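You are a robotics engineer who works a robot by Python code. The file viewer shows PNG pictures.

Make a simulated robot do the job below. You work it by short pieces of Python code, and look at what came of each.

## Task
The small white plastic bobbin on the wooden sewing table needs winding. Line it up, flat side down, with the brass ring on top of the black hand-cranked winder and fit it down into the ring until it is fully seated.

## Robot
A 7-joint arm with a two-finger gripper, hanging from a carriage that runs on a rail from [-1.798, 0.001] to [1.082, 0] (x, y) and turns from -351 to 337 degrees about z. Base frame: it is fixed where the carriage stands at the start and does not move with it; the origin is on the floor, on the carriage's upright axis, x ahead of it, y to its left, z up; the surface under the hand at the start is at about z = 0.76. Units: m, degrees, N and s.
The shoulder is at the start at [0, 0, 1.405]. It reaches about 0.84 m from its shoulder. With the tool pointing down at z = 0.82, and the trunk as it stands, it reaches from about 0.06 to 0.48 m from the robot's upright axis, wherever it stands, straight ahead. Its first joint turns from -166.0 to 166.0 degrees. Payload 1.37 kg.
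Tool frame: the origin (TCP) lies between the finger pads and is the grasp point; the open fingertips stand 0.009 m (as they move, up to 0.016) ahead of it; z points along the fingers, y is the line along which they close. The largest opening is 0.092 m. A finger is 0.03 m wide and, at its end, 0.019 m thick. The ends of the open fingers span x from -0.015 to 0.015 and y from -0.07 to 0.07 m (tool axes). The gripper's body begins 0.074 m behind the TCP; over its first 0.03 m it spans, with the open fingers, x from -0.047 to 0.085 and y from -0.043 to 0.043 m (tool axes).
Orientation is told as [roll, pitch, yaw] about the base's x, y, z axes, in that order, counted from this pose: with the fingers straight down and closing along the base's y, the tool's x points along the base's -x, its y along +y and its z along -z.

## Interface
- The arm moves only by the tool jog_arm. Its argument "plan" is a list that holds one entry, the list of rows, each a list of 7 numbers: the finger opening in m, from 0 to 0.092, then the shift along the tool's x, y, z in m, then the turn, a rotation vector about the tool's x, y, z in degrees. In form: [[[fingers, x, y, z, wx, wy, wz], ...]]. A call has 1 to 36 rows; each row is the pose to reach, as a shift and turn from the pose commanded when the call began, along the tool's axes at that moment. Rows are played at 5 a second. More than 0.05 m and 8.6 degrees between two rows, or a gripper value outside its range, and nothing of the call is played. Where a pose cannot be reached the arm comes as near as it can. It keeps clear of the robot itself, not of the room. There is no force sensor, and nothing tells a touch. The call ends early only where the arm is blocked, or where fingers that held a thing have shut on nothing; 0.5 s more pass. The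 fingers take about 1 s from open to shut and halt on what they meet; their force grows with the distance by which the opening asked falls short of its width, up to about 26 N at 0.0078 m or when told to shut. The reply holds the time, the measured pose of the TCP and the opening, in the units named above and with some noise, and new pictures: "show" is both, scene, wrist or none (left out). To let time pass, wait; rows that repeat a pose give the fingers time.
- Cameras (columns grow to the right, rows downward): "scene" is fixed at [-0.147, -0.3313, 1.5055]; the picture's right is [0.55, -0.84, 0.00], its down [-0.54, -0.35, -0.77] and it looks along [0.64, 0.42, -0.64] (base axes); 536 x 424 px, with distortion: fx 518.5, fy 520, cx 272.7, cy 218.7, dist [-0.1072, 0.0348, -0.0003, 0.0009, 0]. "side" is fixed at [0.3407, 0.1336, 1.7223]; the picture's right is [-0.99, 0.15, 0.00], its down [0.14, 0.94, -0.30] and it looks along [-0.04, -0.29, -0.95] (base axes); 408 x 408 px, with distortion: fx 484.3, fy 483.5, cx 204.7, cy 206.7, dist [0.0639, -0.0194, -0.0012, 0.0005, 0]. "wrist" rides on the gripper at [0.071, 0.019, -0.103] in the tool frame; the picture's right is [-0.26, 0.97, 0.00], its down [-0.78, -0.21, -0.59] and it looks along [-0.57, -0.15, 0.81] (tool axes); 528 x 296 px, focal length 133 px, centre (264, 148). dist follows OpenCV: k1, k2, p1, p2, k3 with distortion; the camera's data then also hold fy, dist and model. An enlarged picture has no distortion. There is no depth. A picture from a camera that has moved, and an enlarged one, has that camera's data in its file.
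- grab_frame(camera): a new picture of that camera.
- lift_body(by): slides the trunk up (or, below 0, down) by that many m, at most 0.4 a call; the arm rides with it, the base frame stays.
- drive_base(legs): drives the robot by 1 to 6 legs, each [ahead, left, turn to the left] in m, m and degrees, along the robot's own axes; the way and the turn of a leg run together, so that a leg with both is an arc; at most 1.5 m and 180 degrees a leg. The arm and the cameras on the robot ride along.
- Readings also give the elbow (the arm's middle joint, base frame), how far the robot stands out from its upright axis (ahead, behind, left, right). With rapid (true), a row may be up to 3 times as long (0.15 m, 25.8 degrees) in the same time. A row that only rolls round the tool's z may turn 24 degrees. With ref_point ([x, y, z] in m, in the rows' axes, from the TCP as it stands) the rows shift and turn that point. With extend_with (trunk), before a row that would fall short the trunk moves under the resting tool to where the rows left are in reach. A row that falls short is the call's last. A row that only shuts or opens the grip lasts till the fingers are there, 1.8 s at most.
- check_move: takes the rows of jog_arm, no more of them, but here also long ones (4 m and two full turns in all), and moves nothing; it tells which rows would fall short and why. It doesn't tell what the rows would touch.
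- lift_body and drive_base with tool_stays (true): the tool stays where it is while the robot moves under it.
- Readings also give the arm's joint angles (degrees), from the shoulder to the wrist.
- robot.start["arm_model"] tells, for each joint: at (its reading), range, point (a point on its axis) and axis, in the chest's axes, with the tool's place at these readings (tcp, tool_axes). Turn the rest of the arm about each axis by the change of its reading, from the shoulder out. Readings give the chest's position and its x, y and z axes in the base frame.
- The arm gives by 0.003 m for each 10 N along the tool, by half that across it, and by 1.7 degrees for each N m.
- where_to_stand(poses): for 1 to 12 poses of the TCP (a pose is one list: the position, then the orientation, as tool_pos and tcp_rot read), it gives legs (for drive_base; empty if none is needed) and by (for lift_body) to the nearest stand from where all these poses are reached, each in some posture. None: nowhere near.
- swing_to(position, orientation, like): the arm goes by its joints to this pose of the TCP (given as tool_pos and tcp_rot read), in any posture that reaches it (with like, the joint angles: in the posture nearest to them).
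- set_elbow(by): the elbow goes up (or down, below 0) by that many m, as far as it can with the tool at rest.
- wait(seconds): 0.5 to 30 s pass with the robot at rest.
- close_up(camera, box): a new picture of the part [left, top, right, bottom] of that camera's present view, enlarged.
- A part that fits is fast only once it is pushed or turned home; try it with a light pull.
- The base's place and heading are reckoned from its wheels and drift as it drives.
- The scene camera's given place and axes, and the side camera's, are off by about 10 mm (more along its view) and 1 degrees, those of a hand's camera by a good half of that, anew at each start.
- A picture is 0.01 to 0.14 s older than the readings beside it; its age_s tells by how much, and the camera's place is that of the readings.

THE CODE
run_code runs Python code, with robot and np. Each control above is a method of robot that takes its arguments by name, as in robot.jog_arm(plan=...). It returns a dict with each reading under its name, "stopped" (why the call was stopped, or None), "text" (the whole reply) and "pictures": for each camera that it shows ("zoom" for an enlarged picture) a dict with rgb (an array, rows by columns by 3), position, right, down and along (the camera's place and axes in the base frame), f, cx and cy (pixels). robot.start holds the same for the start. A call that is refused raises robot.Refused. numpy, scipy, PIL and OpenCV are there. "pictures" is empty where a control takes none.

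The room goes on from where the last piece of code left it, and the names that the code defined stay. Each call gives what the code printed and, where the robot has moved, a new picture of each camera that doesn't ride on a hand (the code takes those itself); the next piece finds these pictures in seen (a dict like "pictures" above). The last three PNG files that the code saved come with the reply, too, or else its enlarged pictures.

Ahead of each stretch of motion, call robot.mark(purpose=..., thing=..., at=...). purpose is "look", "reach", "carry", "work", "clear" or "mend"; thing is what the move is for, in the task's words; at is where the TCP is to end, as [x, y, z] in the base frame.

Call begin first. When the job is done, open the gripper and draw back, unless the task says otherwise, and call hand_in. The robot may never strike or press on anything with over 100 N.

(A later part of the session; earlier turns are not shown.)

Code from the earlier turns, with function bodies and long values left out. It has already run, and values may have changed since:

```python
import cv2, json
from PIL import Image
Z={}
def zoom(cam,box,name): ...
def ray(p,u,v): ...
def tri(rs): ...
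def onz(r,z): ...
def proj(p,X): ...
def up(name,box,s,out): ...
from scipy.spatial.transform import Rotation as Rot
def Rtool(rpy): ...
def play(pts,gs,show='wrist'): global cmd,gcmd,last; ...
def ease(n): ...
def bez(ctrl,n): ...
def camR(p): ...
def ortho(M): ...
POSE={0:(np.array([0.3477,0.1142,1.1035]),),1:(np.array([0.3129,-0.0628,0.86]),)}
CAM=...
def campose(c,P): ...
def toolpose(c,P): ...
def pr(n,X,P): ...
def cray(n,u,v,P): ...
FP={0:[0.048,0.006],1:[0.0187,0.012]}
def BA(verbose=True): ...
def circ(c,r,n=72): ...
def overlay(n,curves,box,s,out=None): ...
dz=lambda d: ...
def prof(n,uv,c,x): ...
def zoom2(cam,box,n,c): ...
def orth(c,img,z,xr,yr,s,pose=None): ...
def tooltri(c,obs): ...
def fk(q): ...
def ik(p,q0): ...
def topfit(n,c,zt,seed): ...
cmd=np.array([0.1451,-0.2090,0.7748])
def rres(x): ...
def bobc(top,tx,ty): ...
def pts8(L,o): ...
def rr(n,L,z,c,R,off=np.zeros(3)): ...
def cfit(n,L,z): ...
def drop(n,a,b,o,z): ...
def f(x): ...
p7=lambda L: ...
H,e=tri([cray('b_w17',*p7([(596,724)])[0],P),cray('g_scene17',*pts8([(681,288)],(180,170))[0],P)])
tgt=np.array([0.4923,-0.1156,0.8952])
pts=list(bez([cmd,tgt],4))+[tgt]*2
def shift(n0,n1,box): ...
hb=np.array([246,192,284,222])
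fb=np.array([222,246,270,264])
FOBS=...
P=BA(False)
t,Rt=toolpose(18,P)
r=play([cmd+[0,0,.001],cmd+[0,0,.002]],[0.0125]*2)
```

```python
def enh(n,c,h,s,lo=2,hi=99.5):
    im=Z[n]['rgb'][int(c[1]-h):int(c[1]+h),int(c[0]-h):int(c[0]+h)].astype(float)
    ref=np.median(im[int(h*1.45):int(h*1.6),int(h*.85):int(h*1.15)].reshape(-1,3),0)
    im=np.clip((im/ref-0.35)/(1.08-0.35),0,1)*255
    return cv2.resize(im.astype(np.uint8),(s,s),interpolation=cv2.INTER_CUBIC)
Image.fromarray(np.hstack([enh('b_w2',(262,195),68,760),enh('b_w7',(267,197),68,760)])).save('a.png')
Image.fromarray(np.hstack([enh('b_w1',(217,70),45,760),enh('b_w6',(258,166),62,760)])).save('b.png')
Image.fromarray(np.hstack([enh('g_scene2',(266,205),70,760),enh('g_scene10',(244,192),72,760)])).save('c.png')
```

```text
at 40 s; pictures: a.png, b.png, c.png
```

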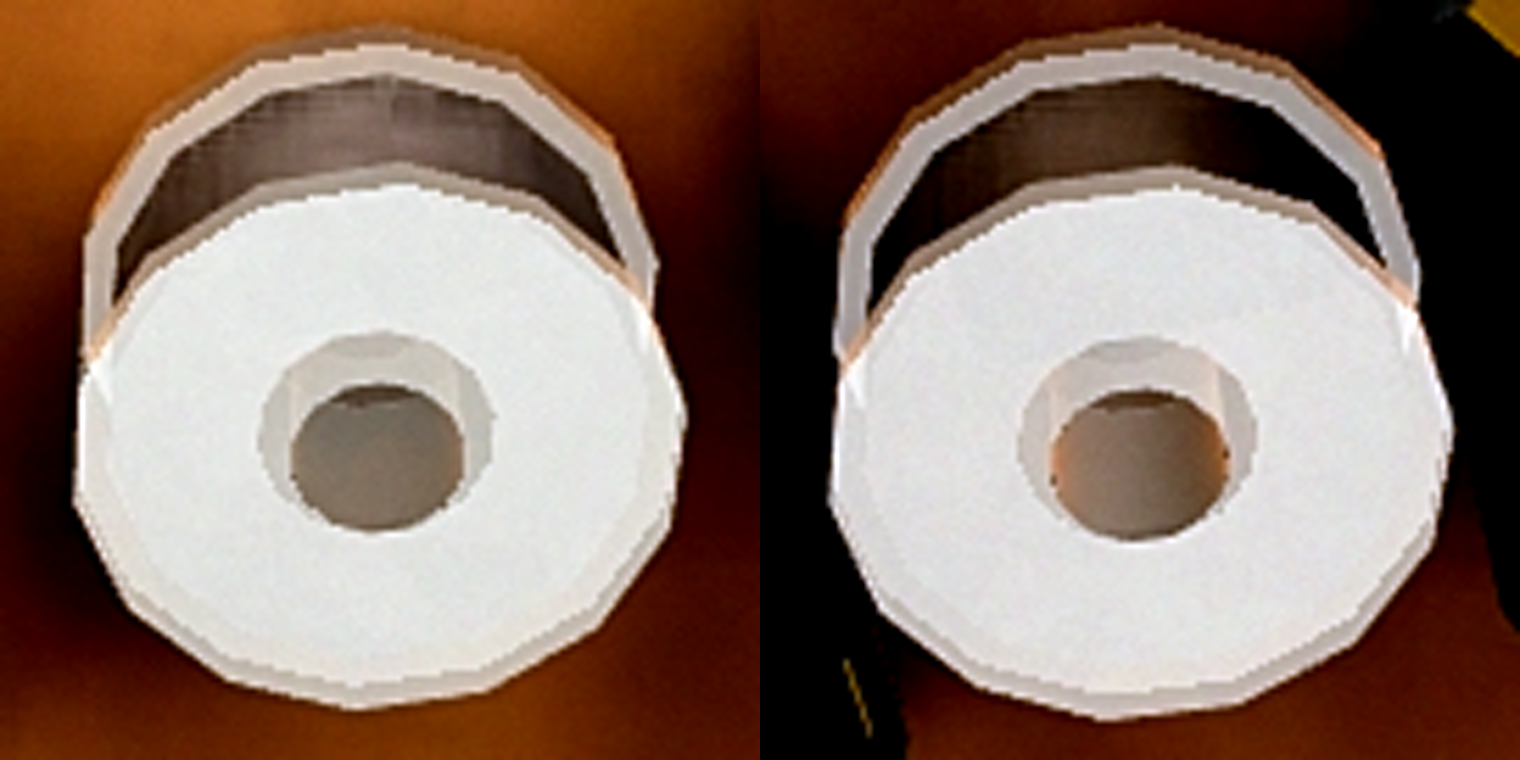

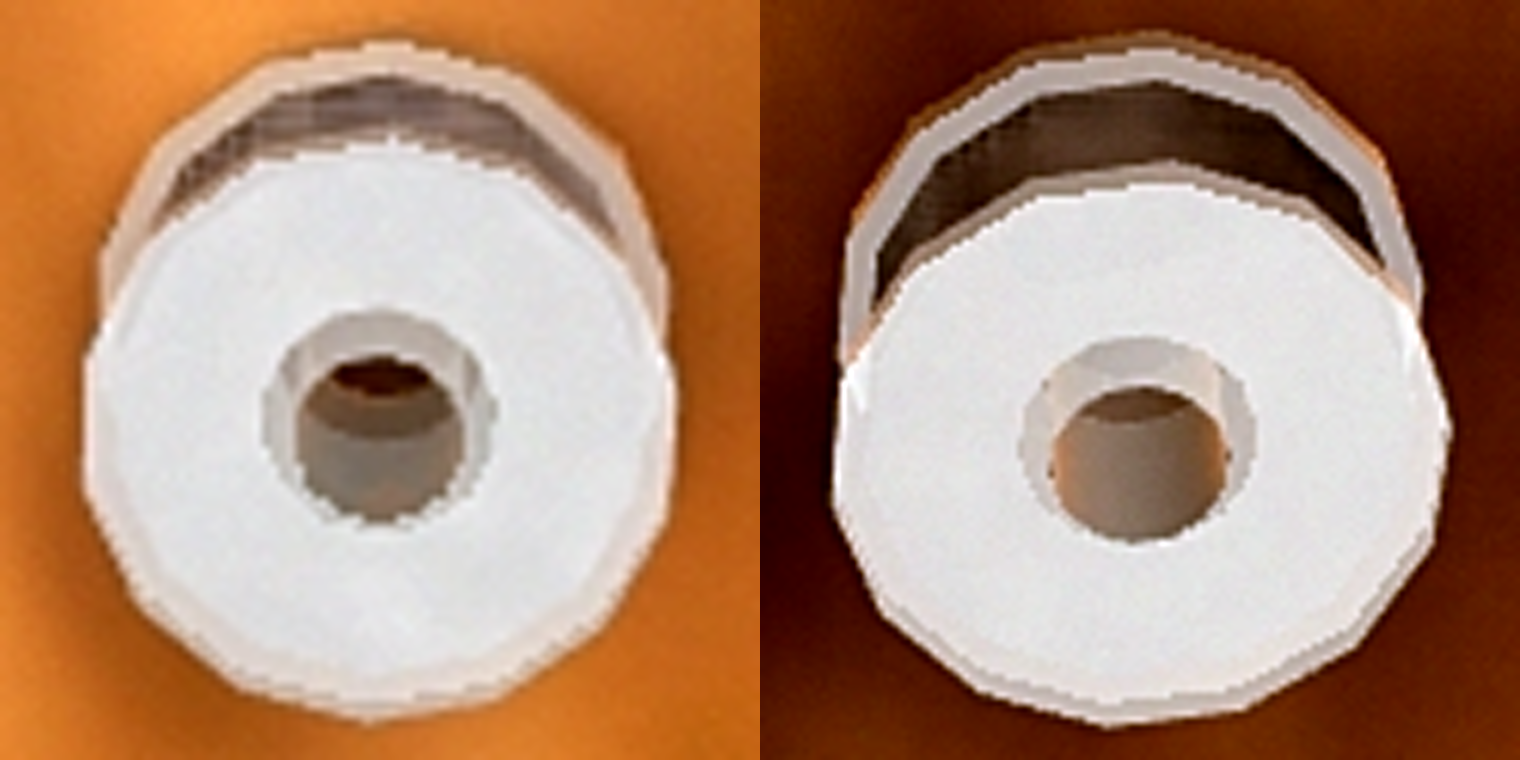

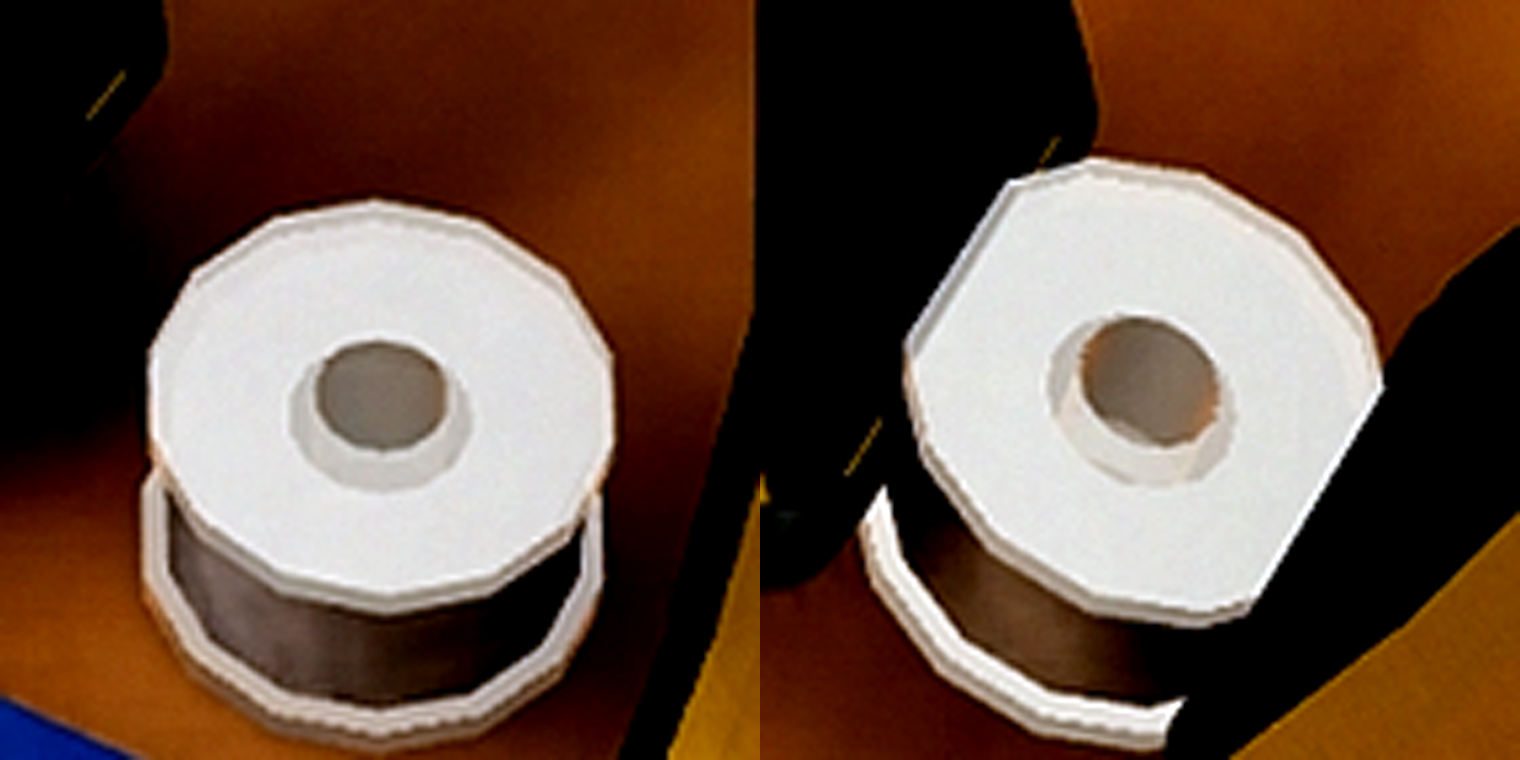

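```python
def unwrap(n,top,ty=0,half=65):
    o=campose(CAM[n],P)[0];az=np.arctan2(o[1]-top[1],o[0]-top[0])
    th=az+np.radians(np.linspace(-half,half,260));h=np.linspace(0,.0125,150)
    TH,HH=np.meshgrid(th,h);X=np.stack([.0094*np.cos(TH),.0094*np.sin(TH),-HH],-1)@Rot.from_euler('y',ty,degrees=True).as_matrix().T+top
    uv=pr(n,X,P).astype(np.float32)-.5
    return cv2.remap(Z[n]['rgb'].astype(np.float32),uv[...,0],uv[...,1],cv2.INTER_CUBIC).mean(2)
def topat(n,u,v,z): return onz(cray(n,u,v,P),z)
zb=P['bob'][2];z11=toolpose(11,P)[0][2]-.007;z12=toolpose(12,P)[0][2]-.007
L=[('b_scene',topat('b_scene',262.5,204.3,zb),0),('g_scene2',topat('g_scene2',266.2,207.8,zb),0),('b_w2',topat('b_w2',261.7,208.7,zb),0),('b_w3',topat('b_w3',265.4,211.3,zb),0),
   ('b_w5',topat('b_w5',244.8,143.8,zb),0),('b_w7',topat('b_w7',267,212.3,zb),0),('b_w10',topat('b_w10',265,215.8,.785),3),('g_scene10',topat('g_scene10',246,192,.785),3),
   ('g_scene11',topat('g_scene11',274,196,z11),3),('b_w11',topat('b_w11',265.2,215.7,z11),3),('g_scene17',H,0),('b_w17',H,0)]
U={};tiles=[]
for n,tp,ty in L:
    g=unwrap(n,tp,ty);U[n]=g
    m=cv2.GaussianBlur(g[45:115].mean(0)[None],(0,0),15)
    im=np.clip(128+(g/m-1)*600,0,255).astype(np.uint8);im=cv2.resize(im,(390,225),interpolation=cv2.INTER_CUBIC)
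    cv2.putText(im,n,(3,15),0,.5,0,1);tiles.append(im)
Image.fromarray(np.vstack([np.hstack(tiles[i:i+4]) for i in (0,4,8)])).save('a.png')
# table height by matching wood grain between wrist and scene pictures at the first place
def patch(n,z,xr,yr):
    X,Y=np.meshgrid(np.arange(*xr,.0002),np.arange(*yr,.0002));uv=pr(n,np.stack([X,Y,0*X+z],-1),P).astype(np.float32)-.5
    g=np.log(cv2.remap(Z[n]['rgb'].astype(np.float32),uv[...,0],uv[...,1],cv2.INTER_CUBIC,borderMode=cv2.BORDER_REPLICATE)[...,:2].mean(2)+1)
    g=cv2.GaussianBlur(g,(0,0),2)-cv2.GaussianBlur(g,(0,0),10);return g[15:-15,15:-15]
for z in np.arange(.754,.7605,.0005):
    print(round(z,4),[round(np.corrcoef(patch(a,z,xr,yr).ravel(),patch(b_,z,xr,yr).ravel())[0,1],3) for a,b_,xr,yr in (('b_w1','b_scene',(.29,.335),(-.13,-.092)),('b_side','b_scene',(.30,.35),(-.125,-.092)),('b_side','b_scene',(.335,.365),(-.10,-.04)))])
print(tri([cray('b_scene',262.5,204.3,P),cray('b_side',199,187.5,P)]))
```

```text
0.754 [np.float64(0.523), np.float64(0.576), np.float64(0.554)]
0.7545 [np.float64(0.593), np.float64(0.643), np.float64(0.64)]
0.755 [np.float64(0.664), np.float64(0.71), np.float64(0.723)]
0.7555 [np.float64(0.733), np.float64(0.773), np.float64(0.797)]
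0.756 [np.float64(0.795), np.float64(0.828), np.float64(0.859)]
0.7565 [np.float64(0.844), np.float64(0.867), np.float64(0.902)]
0.757 [np.float64(0.875), np.float64(0.886), np.float64(0.921)]
0.7575 [np.float64(0.883), np.float64(0.88), np.float64(0.914)]
0.758 [np.float64(0.868), np.float64(0.851), np.float64(0.882)]
0.7585 [np.float64(0.833), np.float64(0.8), np.float64(0.828)]
0.759 [np.float64(0.78), np.float64(0.735), np.float64(0.762)]
0.7595 [np.float64(0.715), np.float64(0.666), np.float64(0.689)]
0.76 [np.float64(0.642), np.float64(0.597), np.float64(0.611)]
(array([ 0.3171921 , -0.07508278,  0.76887632]), [np.float64(0.00011521762669694212), np.float64(0.00011521762669686097)])
at 40 s; pictures: a.png
```

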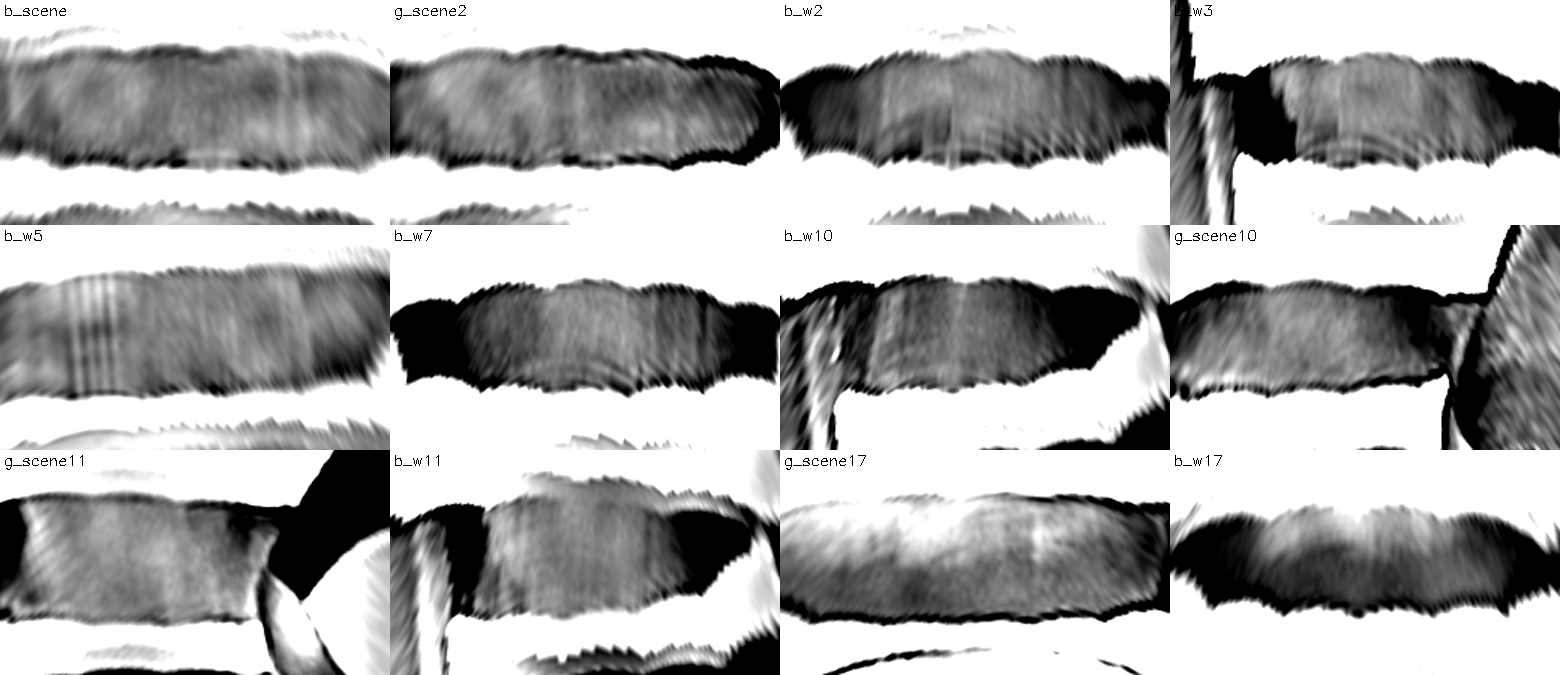

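```python
tgt=cmd+[0,0,0.018]
robot.mark(purpose='work',thing='white plastic bobbin',at=tgt.tolist())
r=play(bez([cmd,tgt],6),[0.0125]*6)
zoom2('scene',[330,215,405,274],'g_scene21','scene');zoom2('wrist',[222,98,322,154],'b_w21',21)
try: print('in hand',shift('b_w20','b_w21',np.array([238,172,290,222])),shift('b_w20','b_w21',np.array([235,122,285,160])))
except Exception as e: print(e)
```

```text
cmd [ 0.4923 -0.1156  0.9152] stopped None
time_s: 41.3
tool_pos: [0.4923, -0.1146, 0.9157]
tcp_rot: [0.1, -0.2, 0.1]
grip_width: 0.0148
joint angles: [6.3, 25.1, 32.8, 24.8, 0.1, -82.5, -6.4]
elbow: [0.2152, -0.0244, 1.2125]
joints allow a turn about the tool's z of: [170.0, -160.0]
trunk travel left (down, up): [-0.444, 0.216]
robot x, y, heading: [-0.0025, 0.0007, 0.1]
stands out: [0.539, 0.094, 0.094, 0.157]
chest position: [0.0002, -0.0007, 1.4048]
chest axes: [[1.0, 0.0, 0.0], [0.0, 1.0, 0.0], [0.0, 0.0, 1.0]]
in hand (array([ 0.01, -0.22]), 0.998) (array([0.69, 0.38]), 0.941)
at 41 s; pictures: scene, side, g_scene21.png, b_w21.png
```

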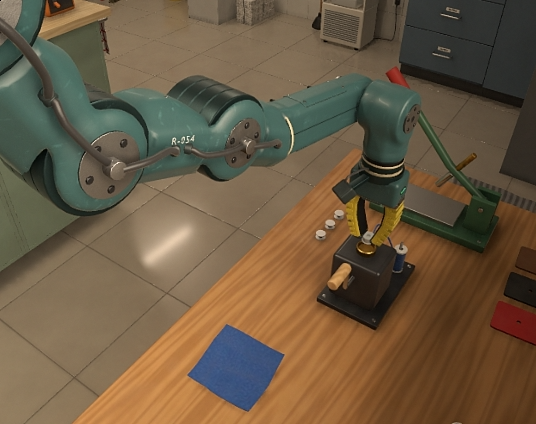

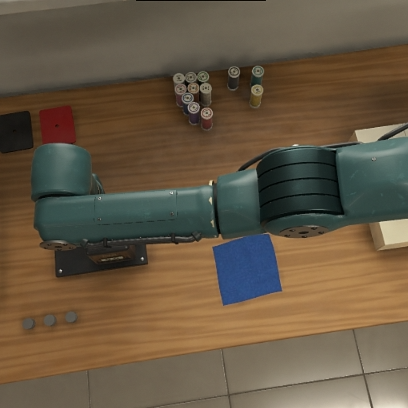

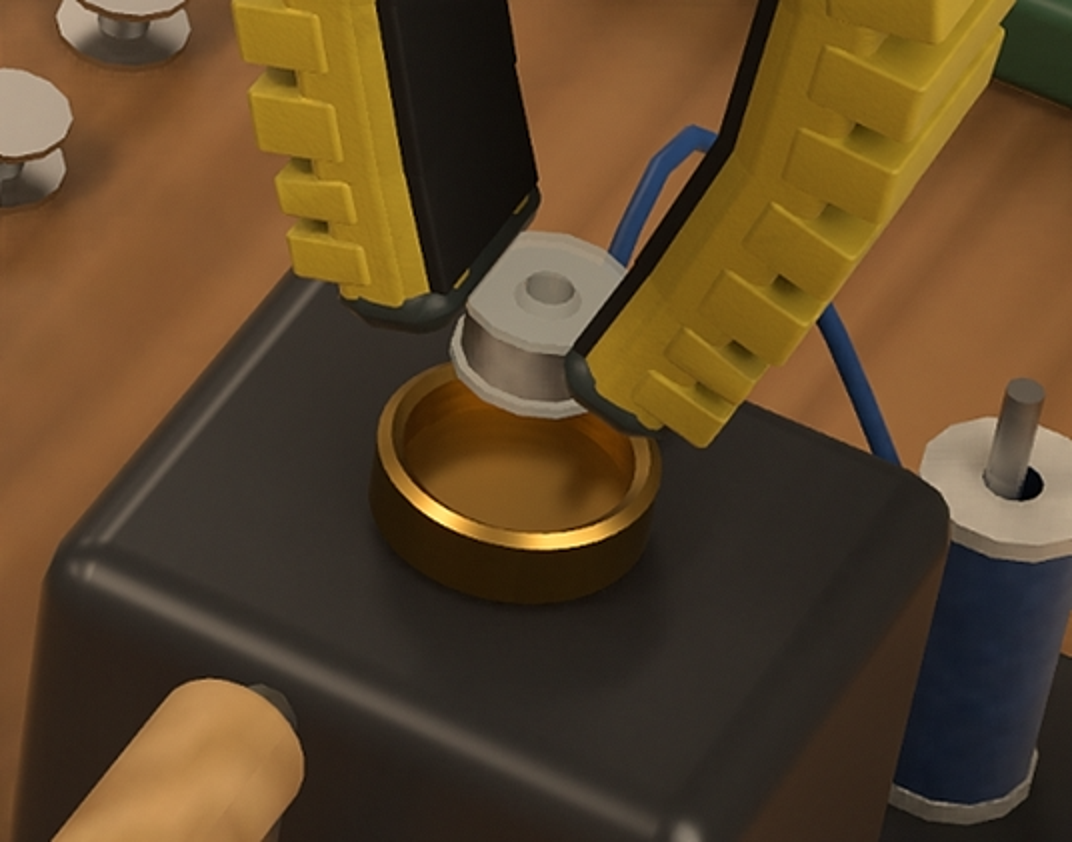

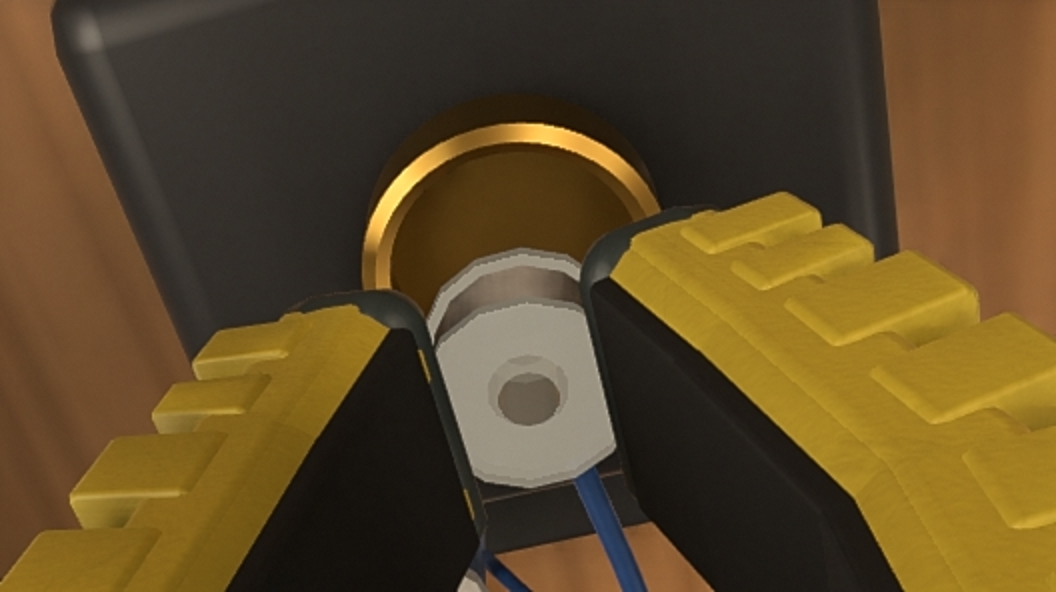

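```python
tgt=np.array([0.4923,-0.1156,0.8925])
robot.mark(purpose='work',thing='white plastic bobbin',at=[0.4923,-0.1156,0.895])
r=play(bez([cmd,tgt],8),[0.0125]*8)
zoom2('scene',[330,215,405,274],'g_scene22','scene');zoom2('wrist',[222,98,322,154],'b_w22',22)
hb=np.array([246,194,276,218])
print('vs seated',shift('g_scene17','g_scene22',hb),'in hand',shift('b_w20','b_w22',np.array([238,172,290,222])))
```

```text
cmd [ 0.4923 -0.1156  0.8925] stopped None
time_s: 43.2
tool_pos: [0.4919, -0.1155, 0.8957]
tcp_rot: [0.0, -0.1, 0.1]
grip_width: 0.0157
joint angles: [6.3, 28.3, 27.8, 22.5, 0.1, -78.5, -6.5]
elbow: [0.2246, -0.0257, 1.2119]
joints allow a turn about the tool's z of: [170.0, -160.0]
trunk travel left (down, up): [-0.444, 0.216]
robot x, y, heading: [-0.0025, 0.0007, 0.1]
stands out: [0.539, 0.094, 0.094, 0.157]
chest position: [0.0001, -0.0007, 1.4049]
chest axes: [[1.0, 0.0, -0.0001], [0.0, 1.0, 0.0], [0.0001, 0.0, 1.0]]
vs seated (array([-0.76, -0.51]), 0.998) in hand (array([0.06, 0.9 ]), 0.999)
at 43 s; pictures: scene, side, g_scene22.png, b_w22.png
```

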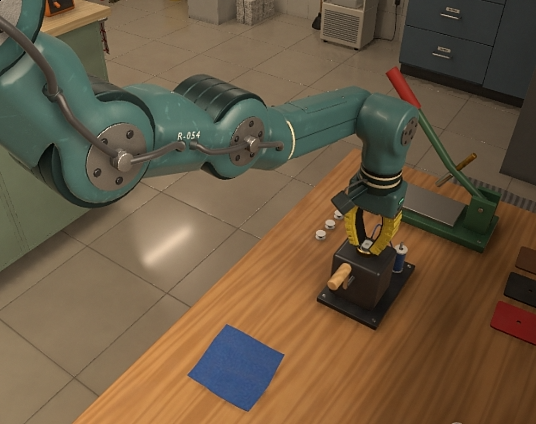

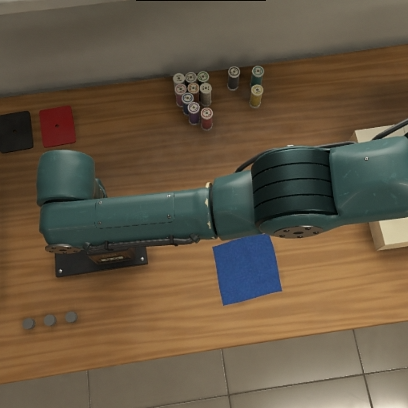

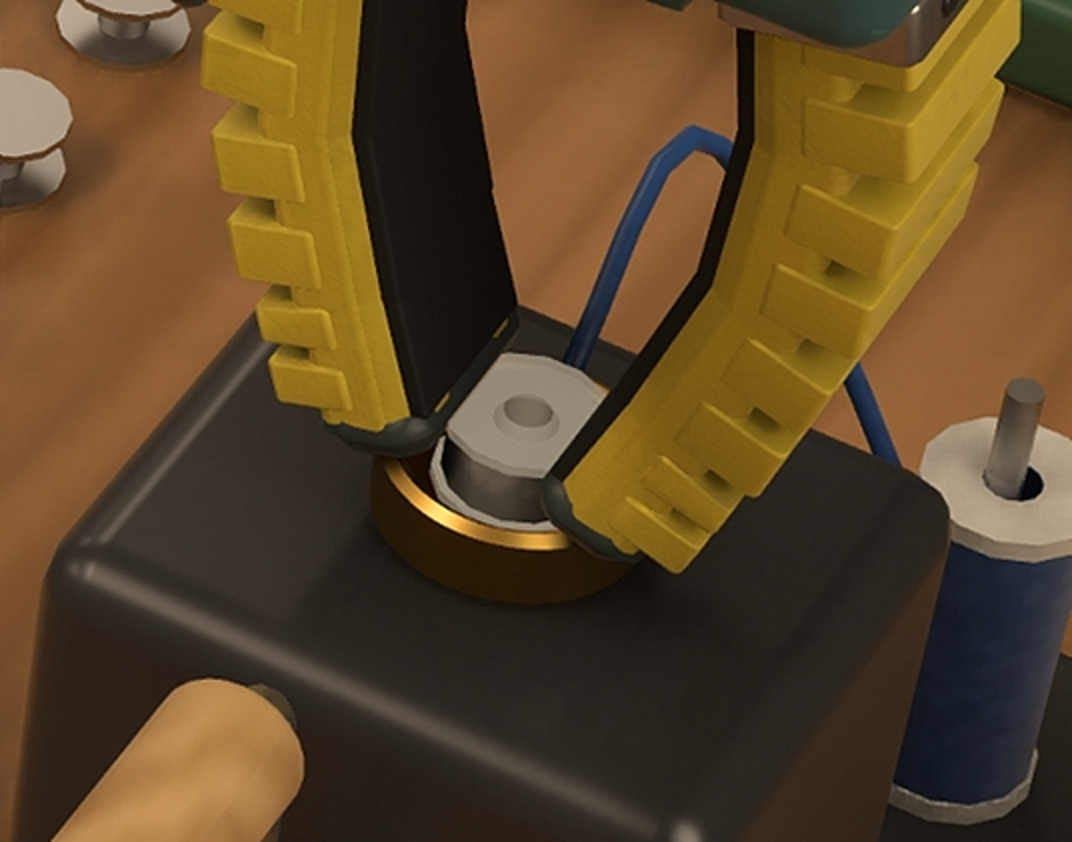

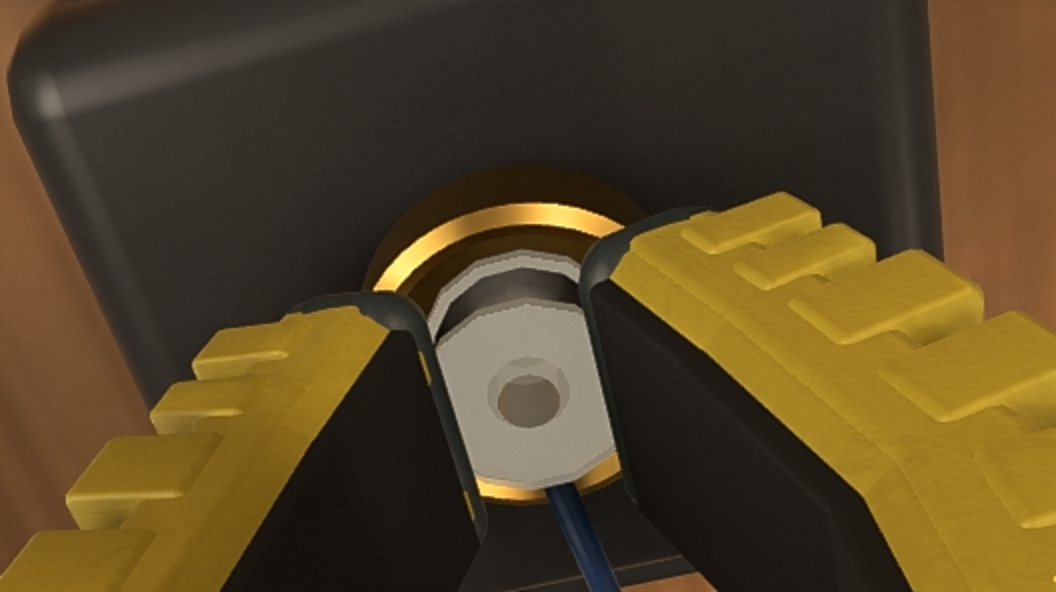

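```python
robot.mark(purpose='work',thing='white plastic bobbin',at=[0.4923,-0.1156,0.895])
r=play(bez([cmd,[0.4923,-0.1156,0.8875]],4),[0.0125]*4)
zoom2('scene',[330,215,405,274],'g_scene23','scene');zoom2('wrist',[222,98,322,154],'b_w23',23)
print('vs 22',shift('g_scene22','g_scene23',hb),'in hand',shift('b_w20','b_w23',np.array([238,172,290,222])))
if r['stopped'] is None:
    r=play(bez([cmd,[0.4923,-0.1156,0.8960]],5),[0.0125]*5)
    zoom2('scene',[330,215,405,274],'g_scene24','scene');zoom2('wrist',[222,98,322,154],'b_w24',24)
    print('pull vs 22',shift('g_scene22','g_scene24',hb),'in hand',shift('b_w20','b_w24',np.array([238,172,290,222])))
    Image.fromarray(np.hstack([overlay(n,[],(175,150,355,310),3) for n in('g_scene22','g_scene23','g_scene24')])).save('a.png')
```

```text
cmd [ 0.4923 -0.1156  0.8875] stopped None
time_s: 44.2
tool_pos: [0.4933, -0.1149, 0.8947]
tcp_rot: [0.0, 0.0, 0.1]
grip_width: 0.0185
joint angles: [6.4, 29.1, 27.0, 22.0, 0.0, -78.1, -6.5]
elbow: [0.2252, -0.0256, 1.2117]
joints allow a turn about the tool's z of: [170.0, -160.0]
trunk travel left (down, up): [-0.444, 0.216]
robot x, y, heading: [-0.0026, 0.0007, 0.1]
stands out: [0.539, 0.094, 0.094, 0.159]
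chest position: [-0.0002, -0.0006, 1.4049]
chest axes: [[1.0, 0.0, -0.0004], [0.0, 1.0, 0.0001], [0.0004, -0.0001, 1.0]]
vs 22 (array([0.44, 0.1 ]), 0.999) in hand (array([0.3, 3.4]), 0.998)
cmd [ 0.4923 -0.1156  0.896 ] stopped None
time_s: 45.6
tool_pos: [0.4918, -0.1153, 0.8945]
tcp_rot: [0.0, 0.1, 0.1]
grip_width: 0.0144
joint angles: [6.4, 28.4, 27.9, 22.4, 0.0, -78.9, -6.5]
elbow: [0.2229, -0.0258, 1.2086]
joints allow a turn about the tool's z of: [170.0, -160.0]
trunk travel left (down, up): [-0.444, 0.216]
robot x, y, heading: [-0.0025, 0.0007, 0.1]
stands out: [0.539, 0.094, 0.094, 0.157]
chest position: [0.0002, -0.0007, 1.4047]
chest axes: [[1.0, 0.0, 0.0], [0.0, 1.0, 0.0], [0.0, 0.0, 1.0]]
pull vs 22 (array([ 1.1 , -2.48]), 0.998) in hand (array([0.02, 0.35]), 0.999)
at 46 s; pictures: scene, side, g_scene24.png, b_w24.png, a.png
```

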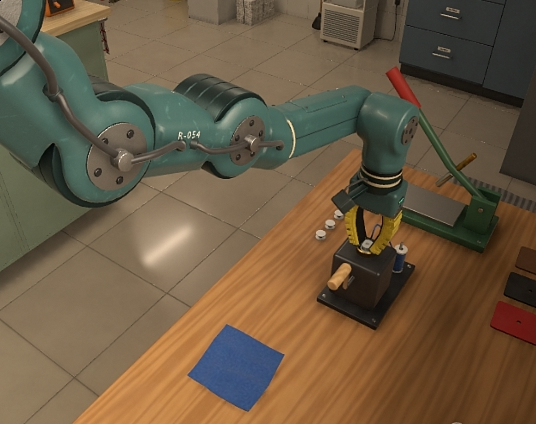

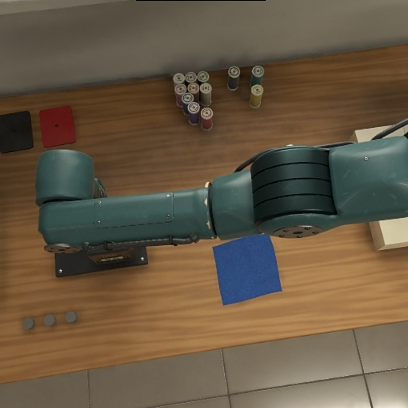

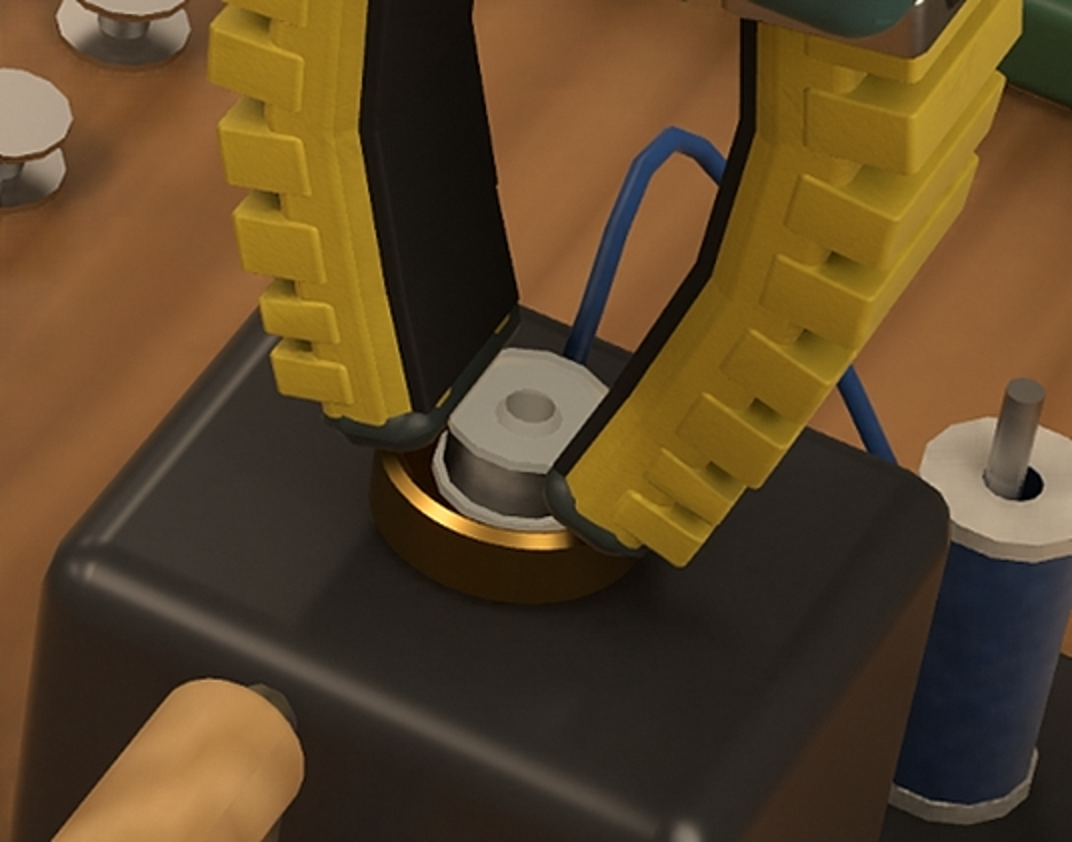

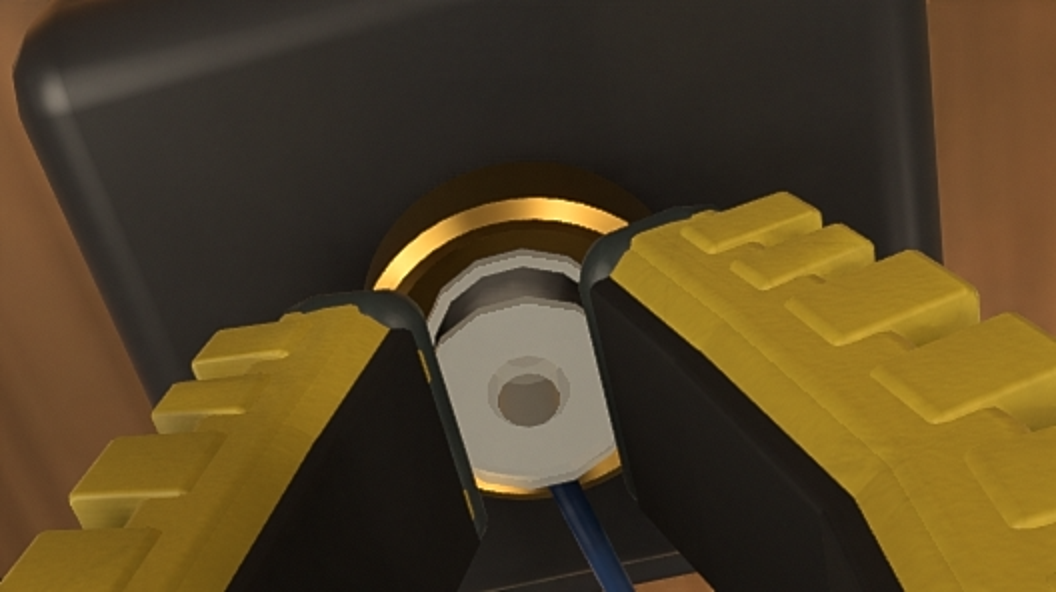

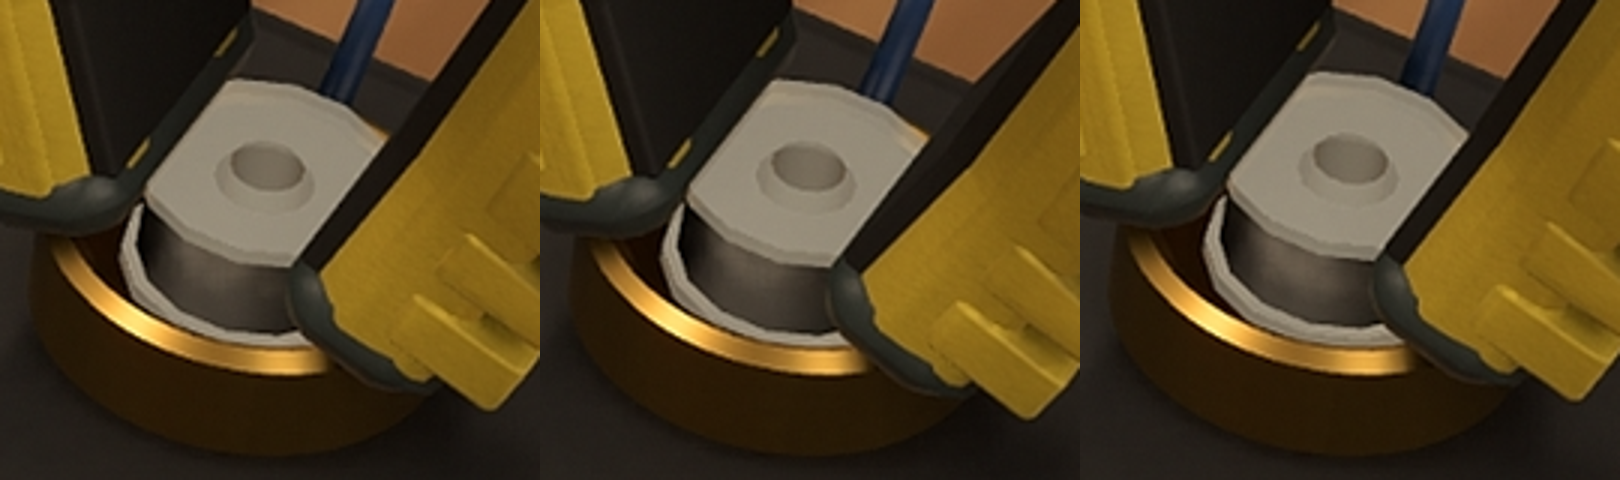

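```python
def face(n,top,ty=0):
    a=np.arange(-.011,.011,.0001)+.00005;X,Y=np.meshgrid(a,-a)
    Q=np.stack([X,Y,0*X],-1)@Rot.from_euler('y',ty,degrees=True).as_matrix().T+top
    uv=pr(n,Q,P).astype(np.float32)-.5
    g=cv2.remap(Z[n]['rgb'].astype(np.float32),uv[...,0],uv[...,1],cv2.INTER_LINEAR).mean(2)
    R=np.hypot(X,Y);m=(R>.0052)&(R<.0086)
    return g/np.median(g[m])-1,m
POSE[21]=(np.array([0.4922,-0.1152,0.9155]),)
FB=[('b_scene',262.5,204.3),('b_side',199,187.5),('b_w1',216.8,76.8),('g_scene1',278.3,331.3),('b_w2',261.7,208.7),('g_scene2',266.2,207.8)]
FA=[('b_side5',204,202.8),('b_w5',244.8,143.8),('b_w6',257.7,179.6),('b_w7',267,212.3),('b_w8',265,212.3)]
FR=[('b_w13',252.6,193.6),('g_scene13',265,212.1),('b_w17',260.1,173.4),('g_scene17',265.1,206),('b_w18',262.4,201.2),('g_scene18',265.1,206)]
F={}
for n,u,v in FB+FA: F[n],fm=face(n,topat(n,u,v,zb))
for n,u,v in FR: F[n],fm=face(n,topat(n,u,v,H[2]))
def tile(g,n,k=4000,s=2.5):
    im=np.clip(128+cv2.GaussianBlur(np.clip(g,-.04,.04),(0,0),s)*k,0,255).astype(np.uint8);im=cv2.resize(im,(260,260));cv2.putText(im,n,(3,13),0,.45,255,1);return im
rows=[[tile(F[n],n) for n,_,_ in S] for S in (FB,FA,FR)];rows[1].append(rows[1][0]*0)
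Image.fromarray(np.vstack([np.hstack(r_) for r_ in rows])).save('a.png')
```

```text
at 46 s; pictures: a.png
```

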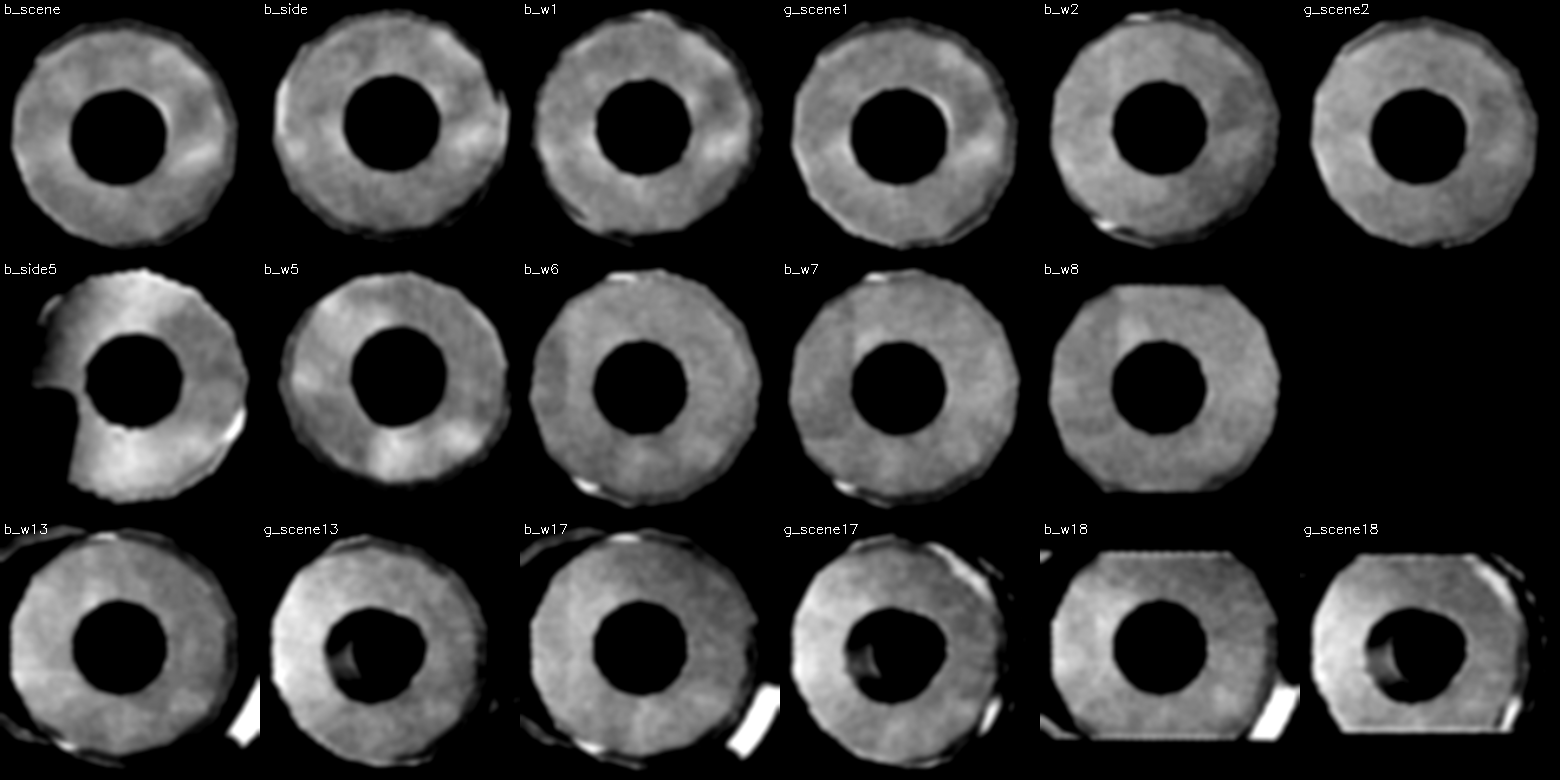

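```python
a_=np.arange(-.011,.011,.0001)+.00005;GX,GY=np.meshgrid(a_,-a_)
def polar(g,s=2):
    A=np.stack([np.ones(fm.sum()),GX[fm],GY[fm]],1);c=np.linalg.lstsq(A,np.clip(g[fm],-.04,.04),rcond=None)[0]
    g=np.clip(g-c[0]-c[1]*GX-c[2]*GY,-.025,.025)*fm
    g=(cv2.GaussianBlur(g,(0,0),s)/(cv2.GaussianBlur(fm*1.,(0,0),s)+1e-6)).astype(np.float32)
    T,R=np.meshgrid(np.radians(np.arange(360)),np.arange(53,86))
    return cv2.remap(g,(109.5+R*np.cos(T)).astype(np.float32),(109.5-R*np.sin(T)).astype(np.float32),cv2.INTER_LINEAR)
def best(a,b):
    out=[]
    for bb in (b,b[:,::-1]):
        c=[np.corrcoef(a.ravel(),np.roll(bb,-k,1).ravel())[0,1] for k in range(360)];out.append((int(np.argmax(c)),round(float(max(c)),2)))
    return out
PB=np.mean([polar(F[n]) for n in('b_scene','b_side','b_w1','g_scene1')],0)
PA=polar(F['b_w5']);PA2=np.mean([polar(F[n]) for n in('b_w6','b_w7','b_w8')],0);PR=np.mean([polar(F[n]) for n,_,_ in FR],0)
print('control',best(polar(F['b_scene']),polar(F['b_w1'])),best(polar(F['b_side']),polar(F['b_w1'])),best(PB,polar(F['b_w2'])),best(PB,polar(F['g_scene2'])))
F['b_w0'],_=face('b_w0',topat('b_w0',240.7,217,zb));print('control w0',best(PB,polar(F['b_w0'])))
print('after-after',best(PA,PA2),best(PA,PR))
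print('before-after',best(PB,PA),best(PB,PA2),best(PB,PR))
im=np.vstack([np.clip(128+p/p.std()*45,0,255) for p in (PB,PA,PA2,PR)]).astype(np.uint8)
Image.fromarray(cv2.resize(im,None,fx=4,fy=4,interpolation=cv2.INTER_CUBIC)).save('a.png')
```

```text
control [(4, 0.46), (316, 0.33)] [(0, 0.66), (174, 0.32)] [(3, 0.61), (311, 0.39)] [(0, 0.71), (318, 0.55)]
control w0 [(2, 0.62), (174, 0.43)]
after-after [(213, 0.45), (82, 0.33)] [(33, 0.63), (238, 0.44)]
before-after [(284, 0.52), (42, 0.46)] [(156, 0.37), (12, 0.36)] [(325, 0.53), (2, 0.37)]
at 46 s; pictures: a.png
```

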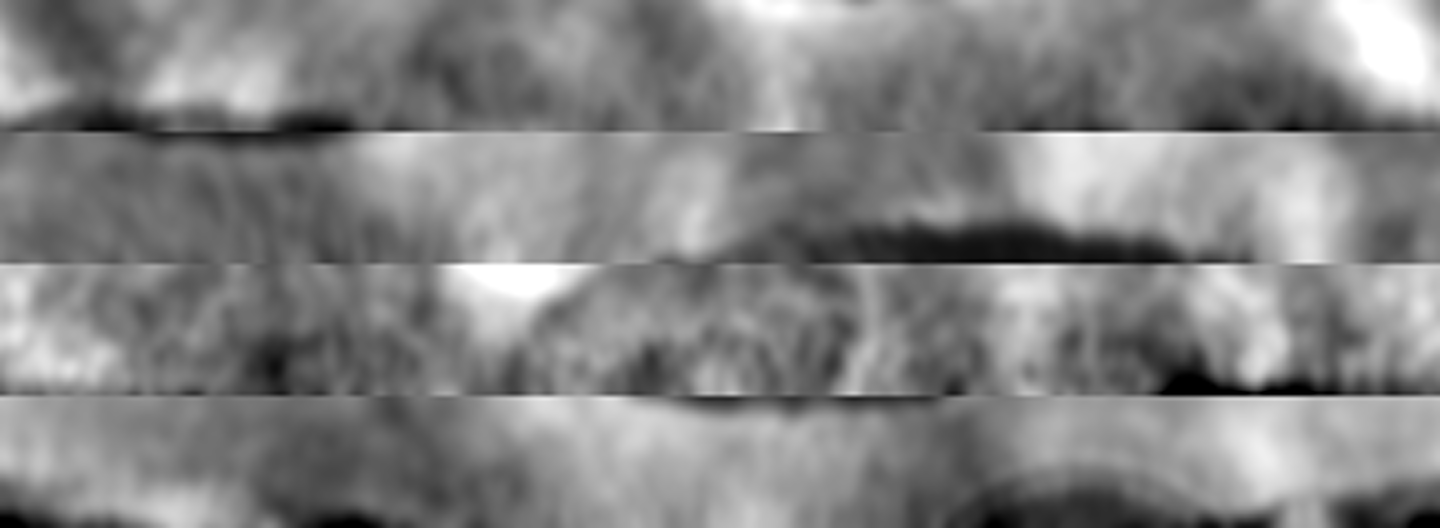

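```python
def face2(n,top,dp,ty=0):
    Rm=Rot.from_euler('y',ty,degrees=True).as_matrix()
    Q=np.stack([GX,GY,0*GX-dp],-1)@Rm.T+top
    uv=pr(n,Q,P).astype(np.float32)-.5
    g=cv2.remap(Z[n]['rgb'].astype(np.float32),uv[...,0],uv[...,1],cv2.INTER_LINEAR).mean(2)
    v=Rm.T@(campose(CAM[n],P)[0]-top);v=v/v[2]
    Rat=lambda d:np.hypot(GX+v[0]*(dp-d),GY+v[1]*(dp-d))
    m=(Rat(.0011)>.0047)&(Rat(.0011)<.0086)&(Rat(0)<.0092)&(Rat(0)>.0038)
    g=g/np.median(g[m])-1;m&=cv2.erode((np.abs(cv2.GaussianBlur(g,(0,0),2))<.06).astype(np.uint8),np.ones((7,7)))>0
    A=np.stack([np.ones(m.sum()),GX[m],GY[m]],1);c=np.linalg.lstsq(A,g[m],rcond=None)[0]
    g=(g-c[0]-c[1]*GX-c[2]*GY)*m
    return (cv2.GaussianBlur(g,(0,0),2.2)/(cv2.GaussianBlur(m*1.,(0,0),2.2)+1e-6)*m).astype(np.float32),m
TB={n:topat(n,u,v,zb) for n,u,v in FB+FA+[('b_w0',240.7,217)]};TB.update({n:topat(n,u,v,H[2]) for n,u,v in FR})
def cc(a,b):
    m=a[1]&b[1];return round(float(np.corrcoef(a[0][m],b[0][m])[0,1]),2)
for dp in (0,.0005,.0011,.0016):
    G={n:face2(n,TB[n],dp) for n in TB};print(dp,cc(G['b_scene'],G['b_side']),cc(G['b_scene'],G['b_w1']),cc(G['b_scene'],G['b_w0']),cc(G['b_w5'],G['b_side5']),cc(G['b_w5'],G['b_w6']))
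def avg(ns,G):
    w=sum(G[n][1]*1. for n in ns);return (sum(G[n][0] for n in ns)/np.maximum(w,1)).astype(np.float32),w>0
def rot(a,k,mir=False):
    M=cv2.getRotationMatrix2D((109.5,109.5),k,1);f=(lambda x:x[::-1].copy()) if mir else (lambda x:x)
    return cv2.warpAffine(f(a[0]),M,(220,220)),cv2.warpAffine(f(a[1].astype(np.float32)),M,(220,220))>.99
ims=[]
for dp in (0,.0011):
    G={n:face2(n,TB[n],dp) for n in TB}
    Bf=avg(('b_scene','b_side','b_w1','g_scene1','b_w0'),G);Af=G['b_w5'];row=[Bf,Af]
    for mir in (False,True):
        c=np.array([cc(rot(Bf,k,mir),Af) for k in range(360)]);k=int(c.argmax());print(dp,'mirror',mir,k,c.max());row.append(rot(Bf,k,mir))
    ims.append(np.hstack([cv2.resize(np.clip(128+x[0]*7000,0,255).astype(np.uint8)*x[1].astype(np.uint8),(380,380)) for x in row]))
Image.fromarray(np.vstack(ims)).save('a.png')
```

```text
0 0.41 0.68 0.35 0.2 0.12
0.0005 0.55 0.77 0.54 0.23 0.29
0.0011 0.71 0.84 0.71 0.26 0.43
0.0016 0.8 0.86 0.76 0.27 0.5
0 mirror False 126 0.44
0 mirror True 317 0.48
0.0011 mirror False 277 0.39
0.0011 mirror True 313 0.35
at 46 s; pictures: a.png
```

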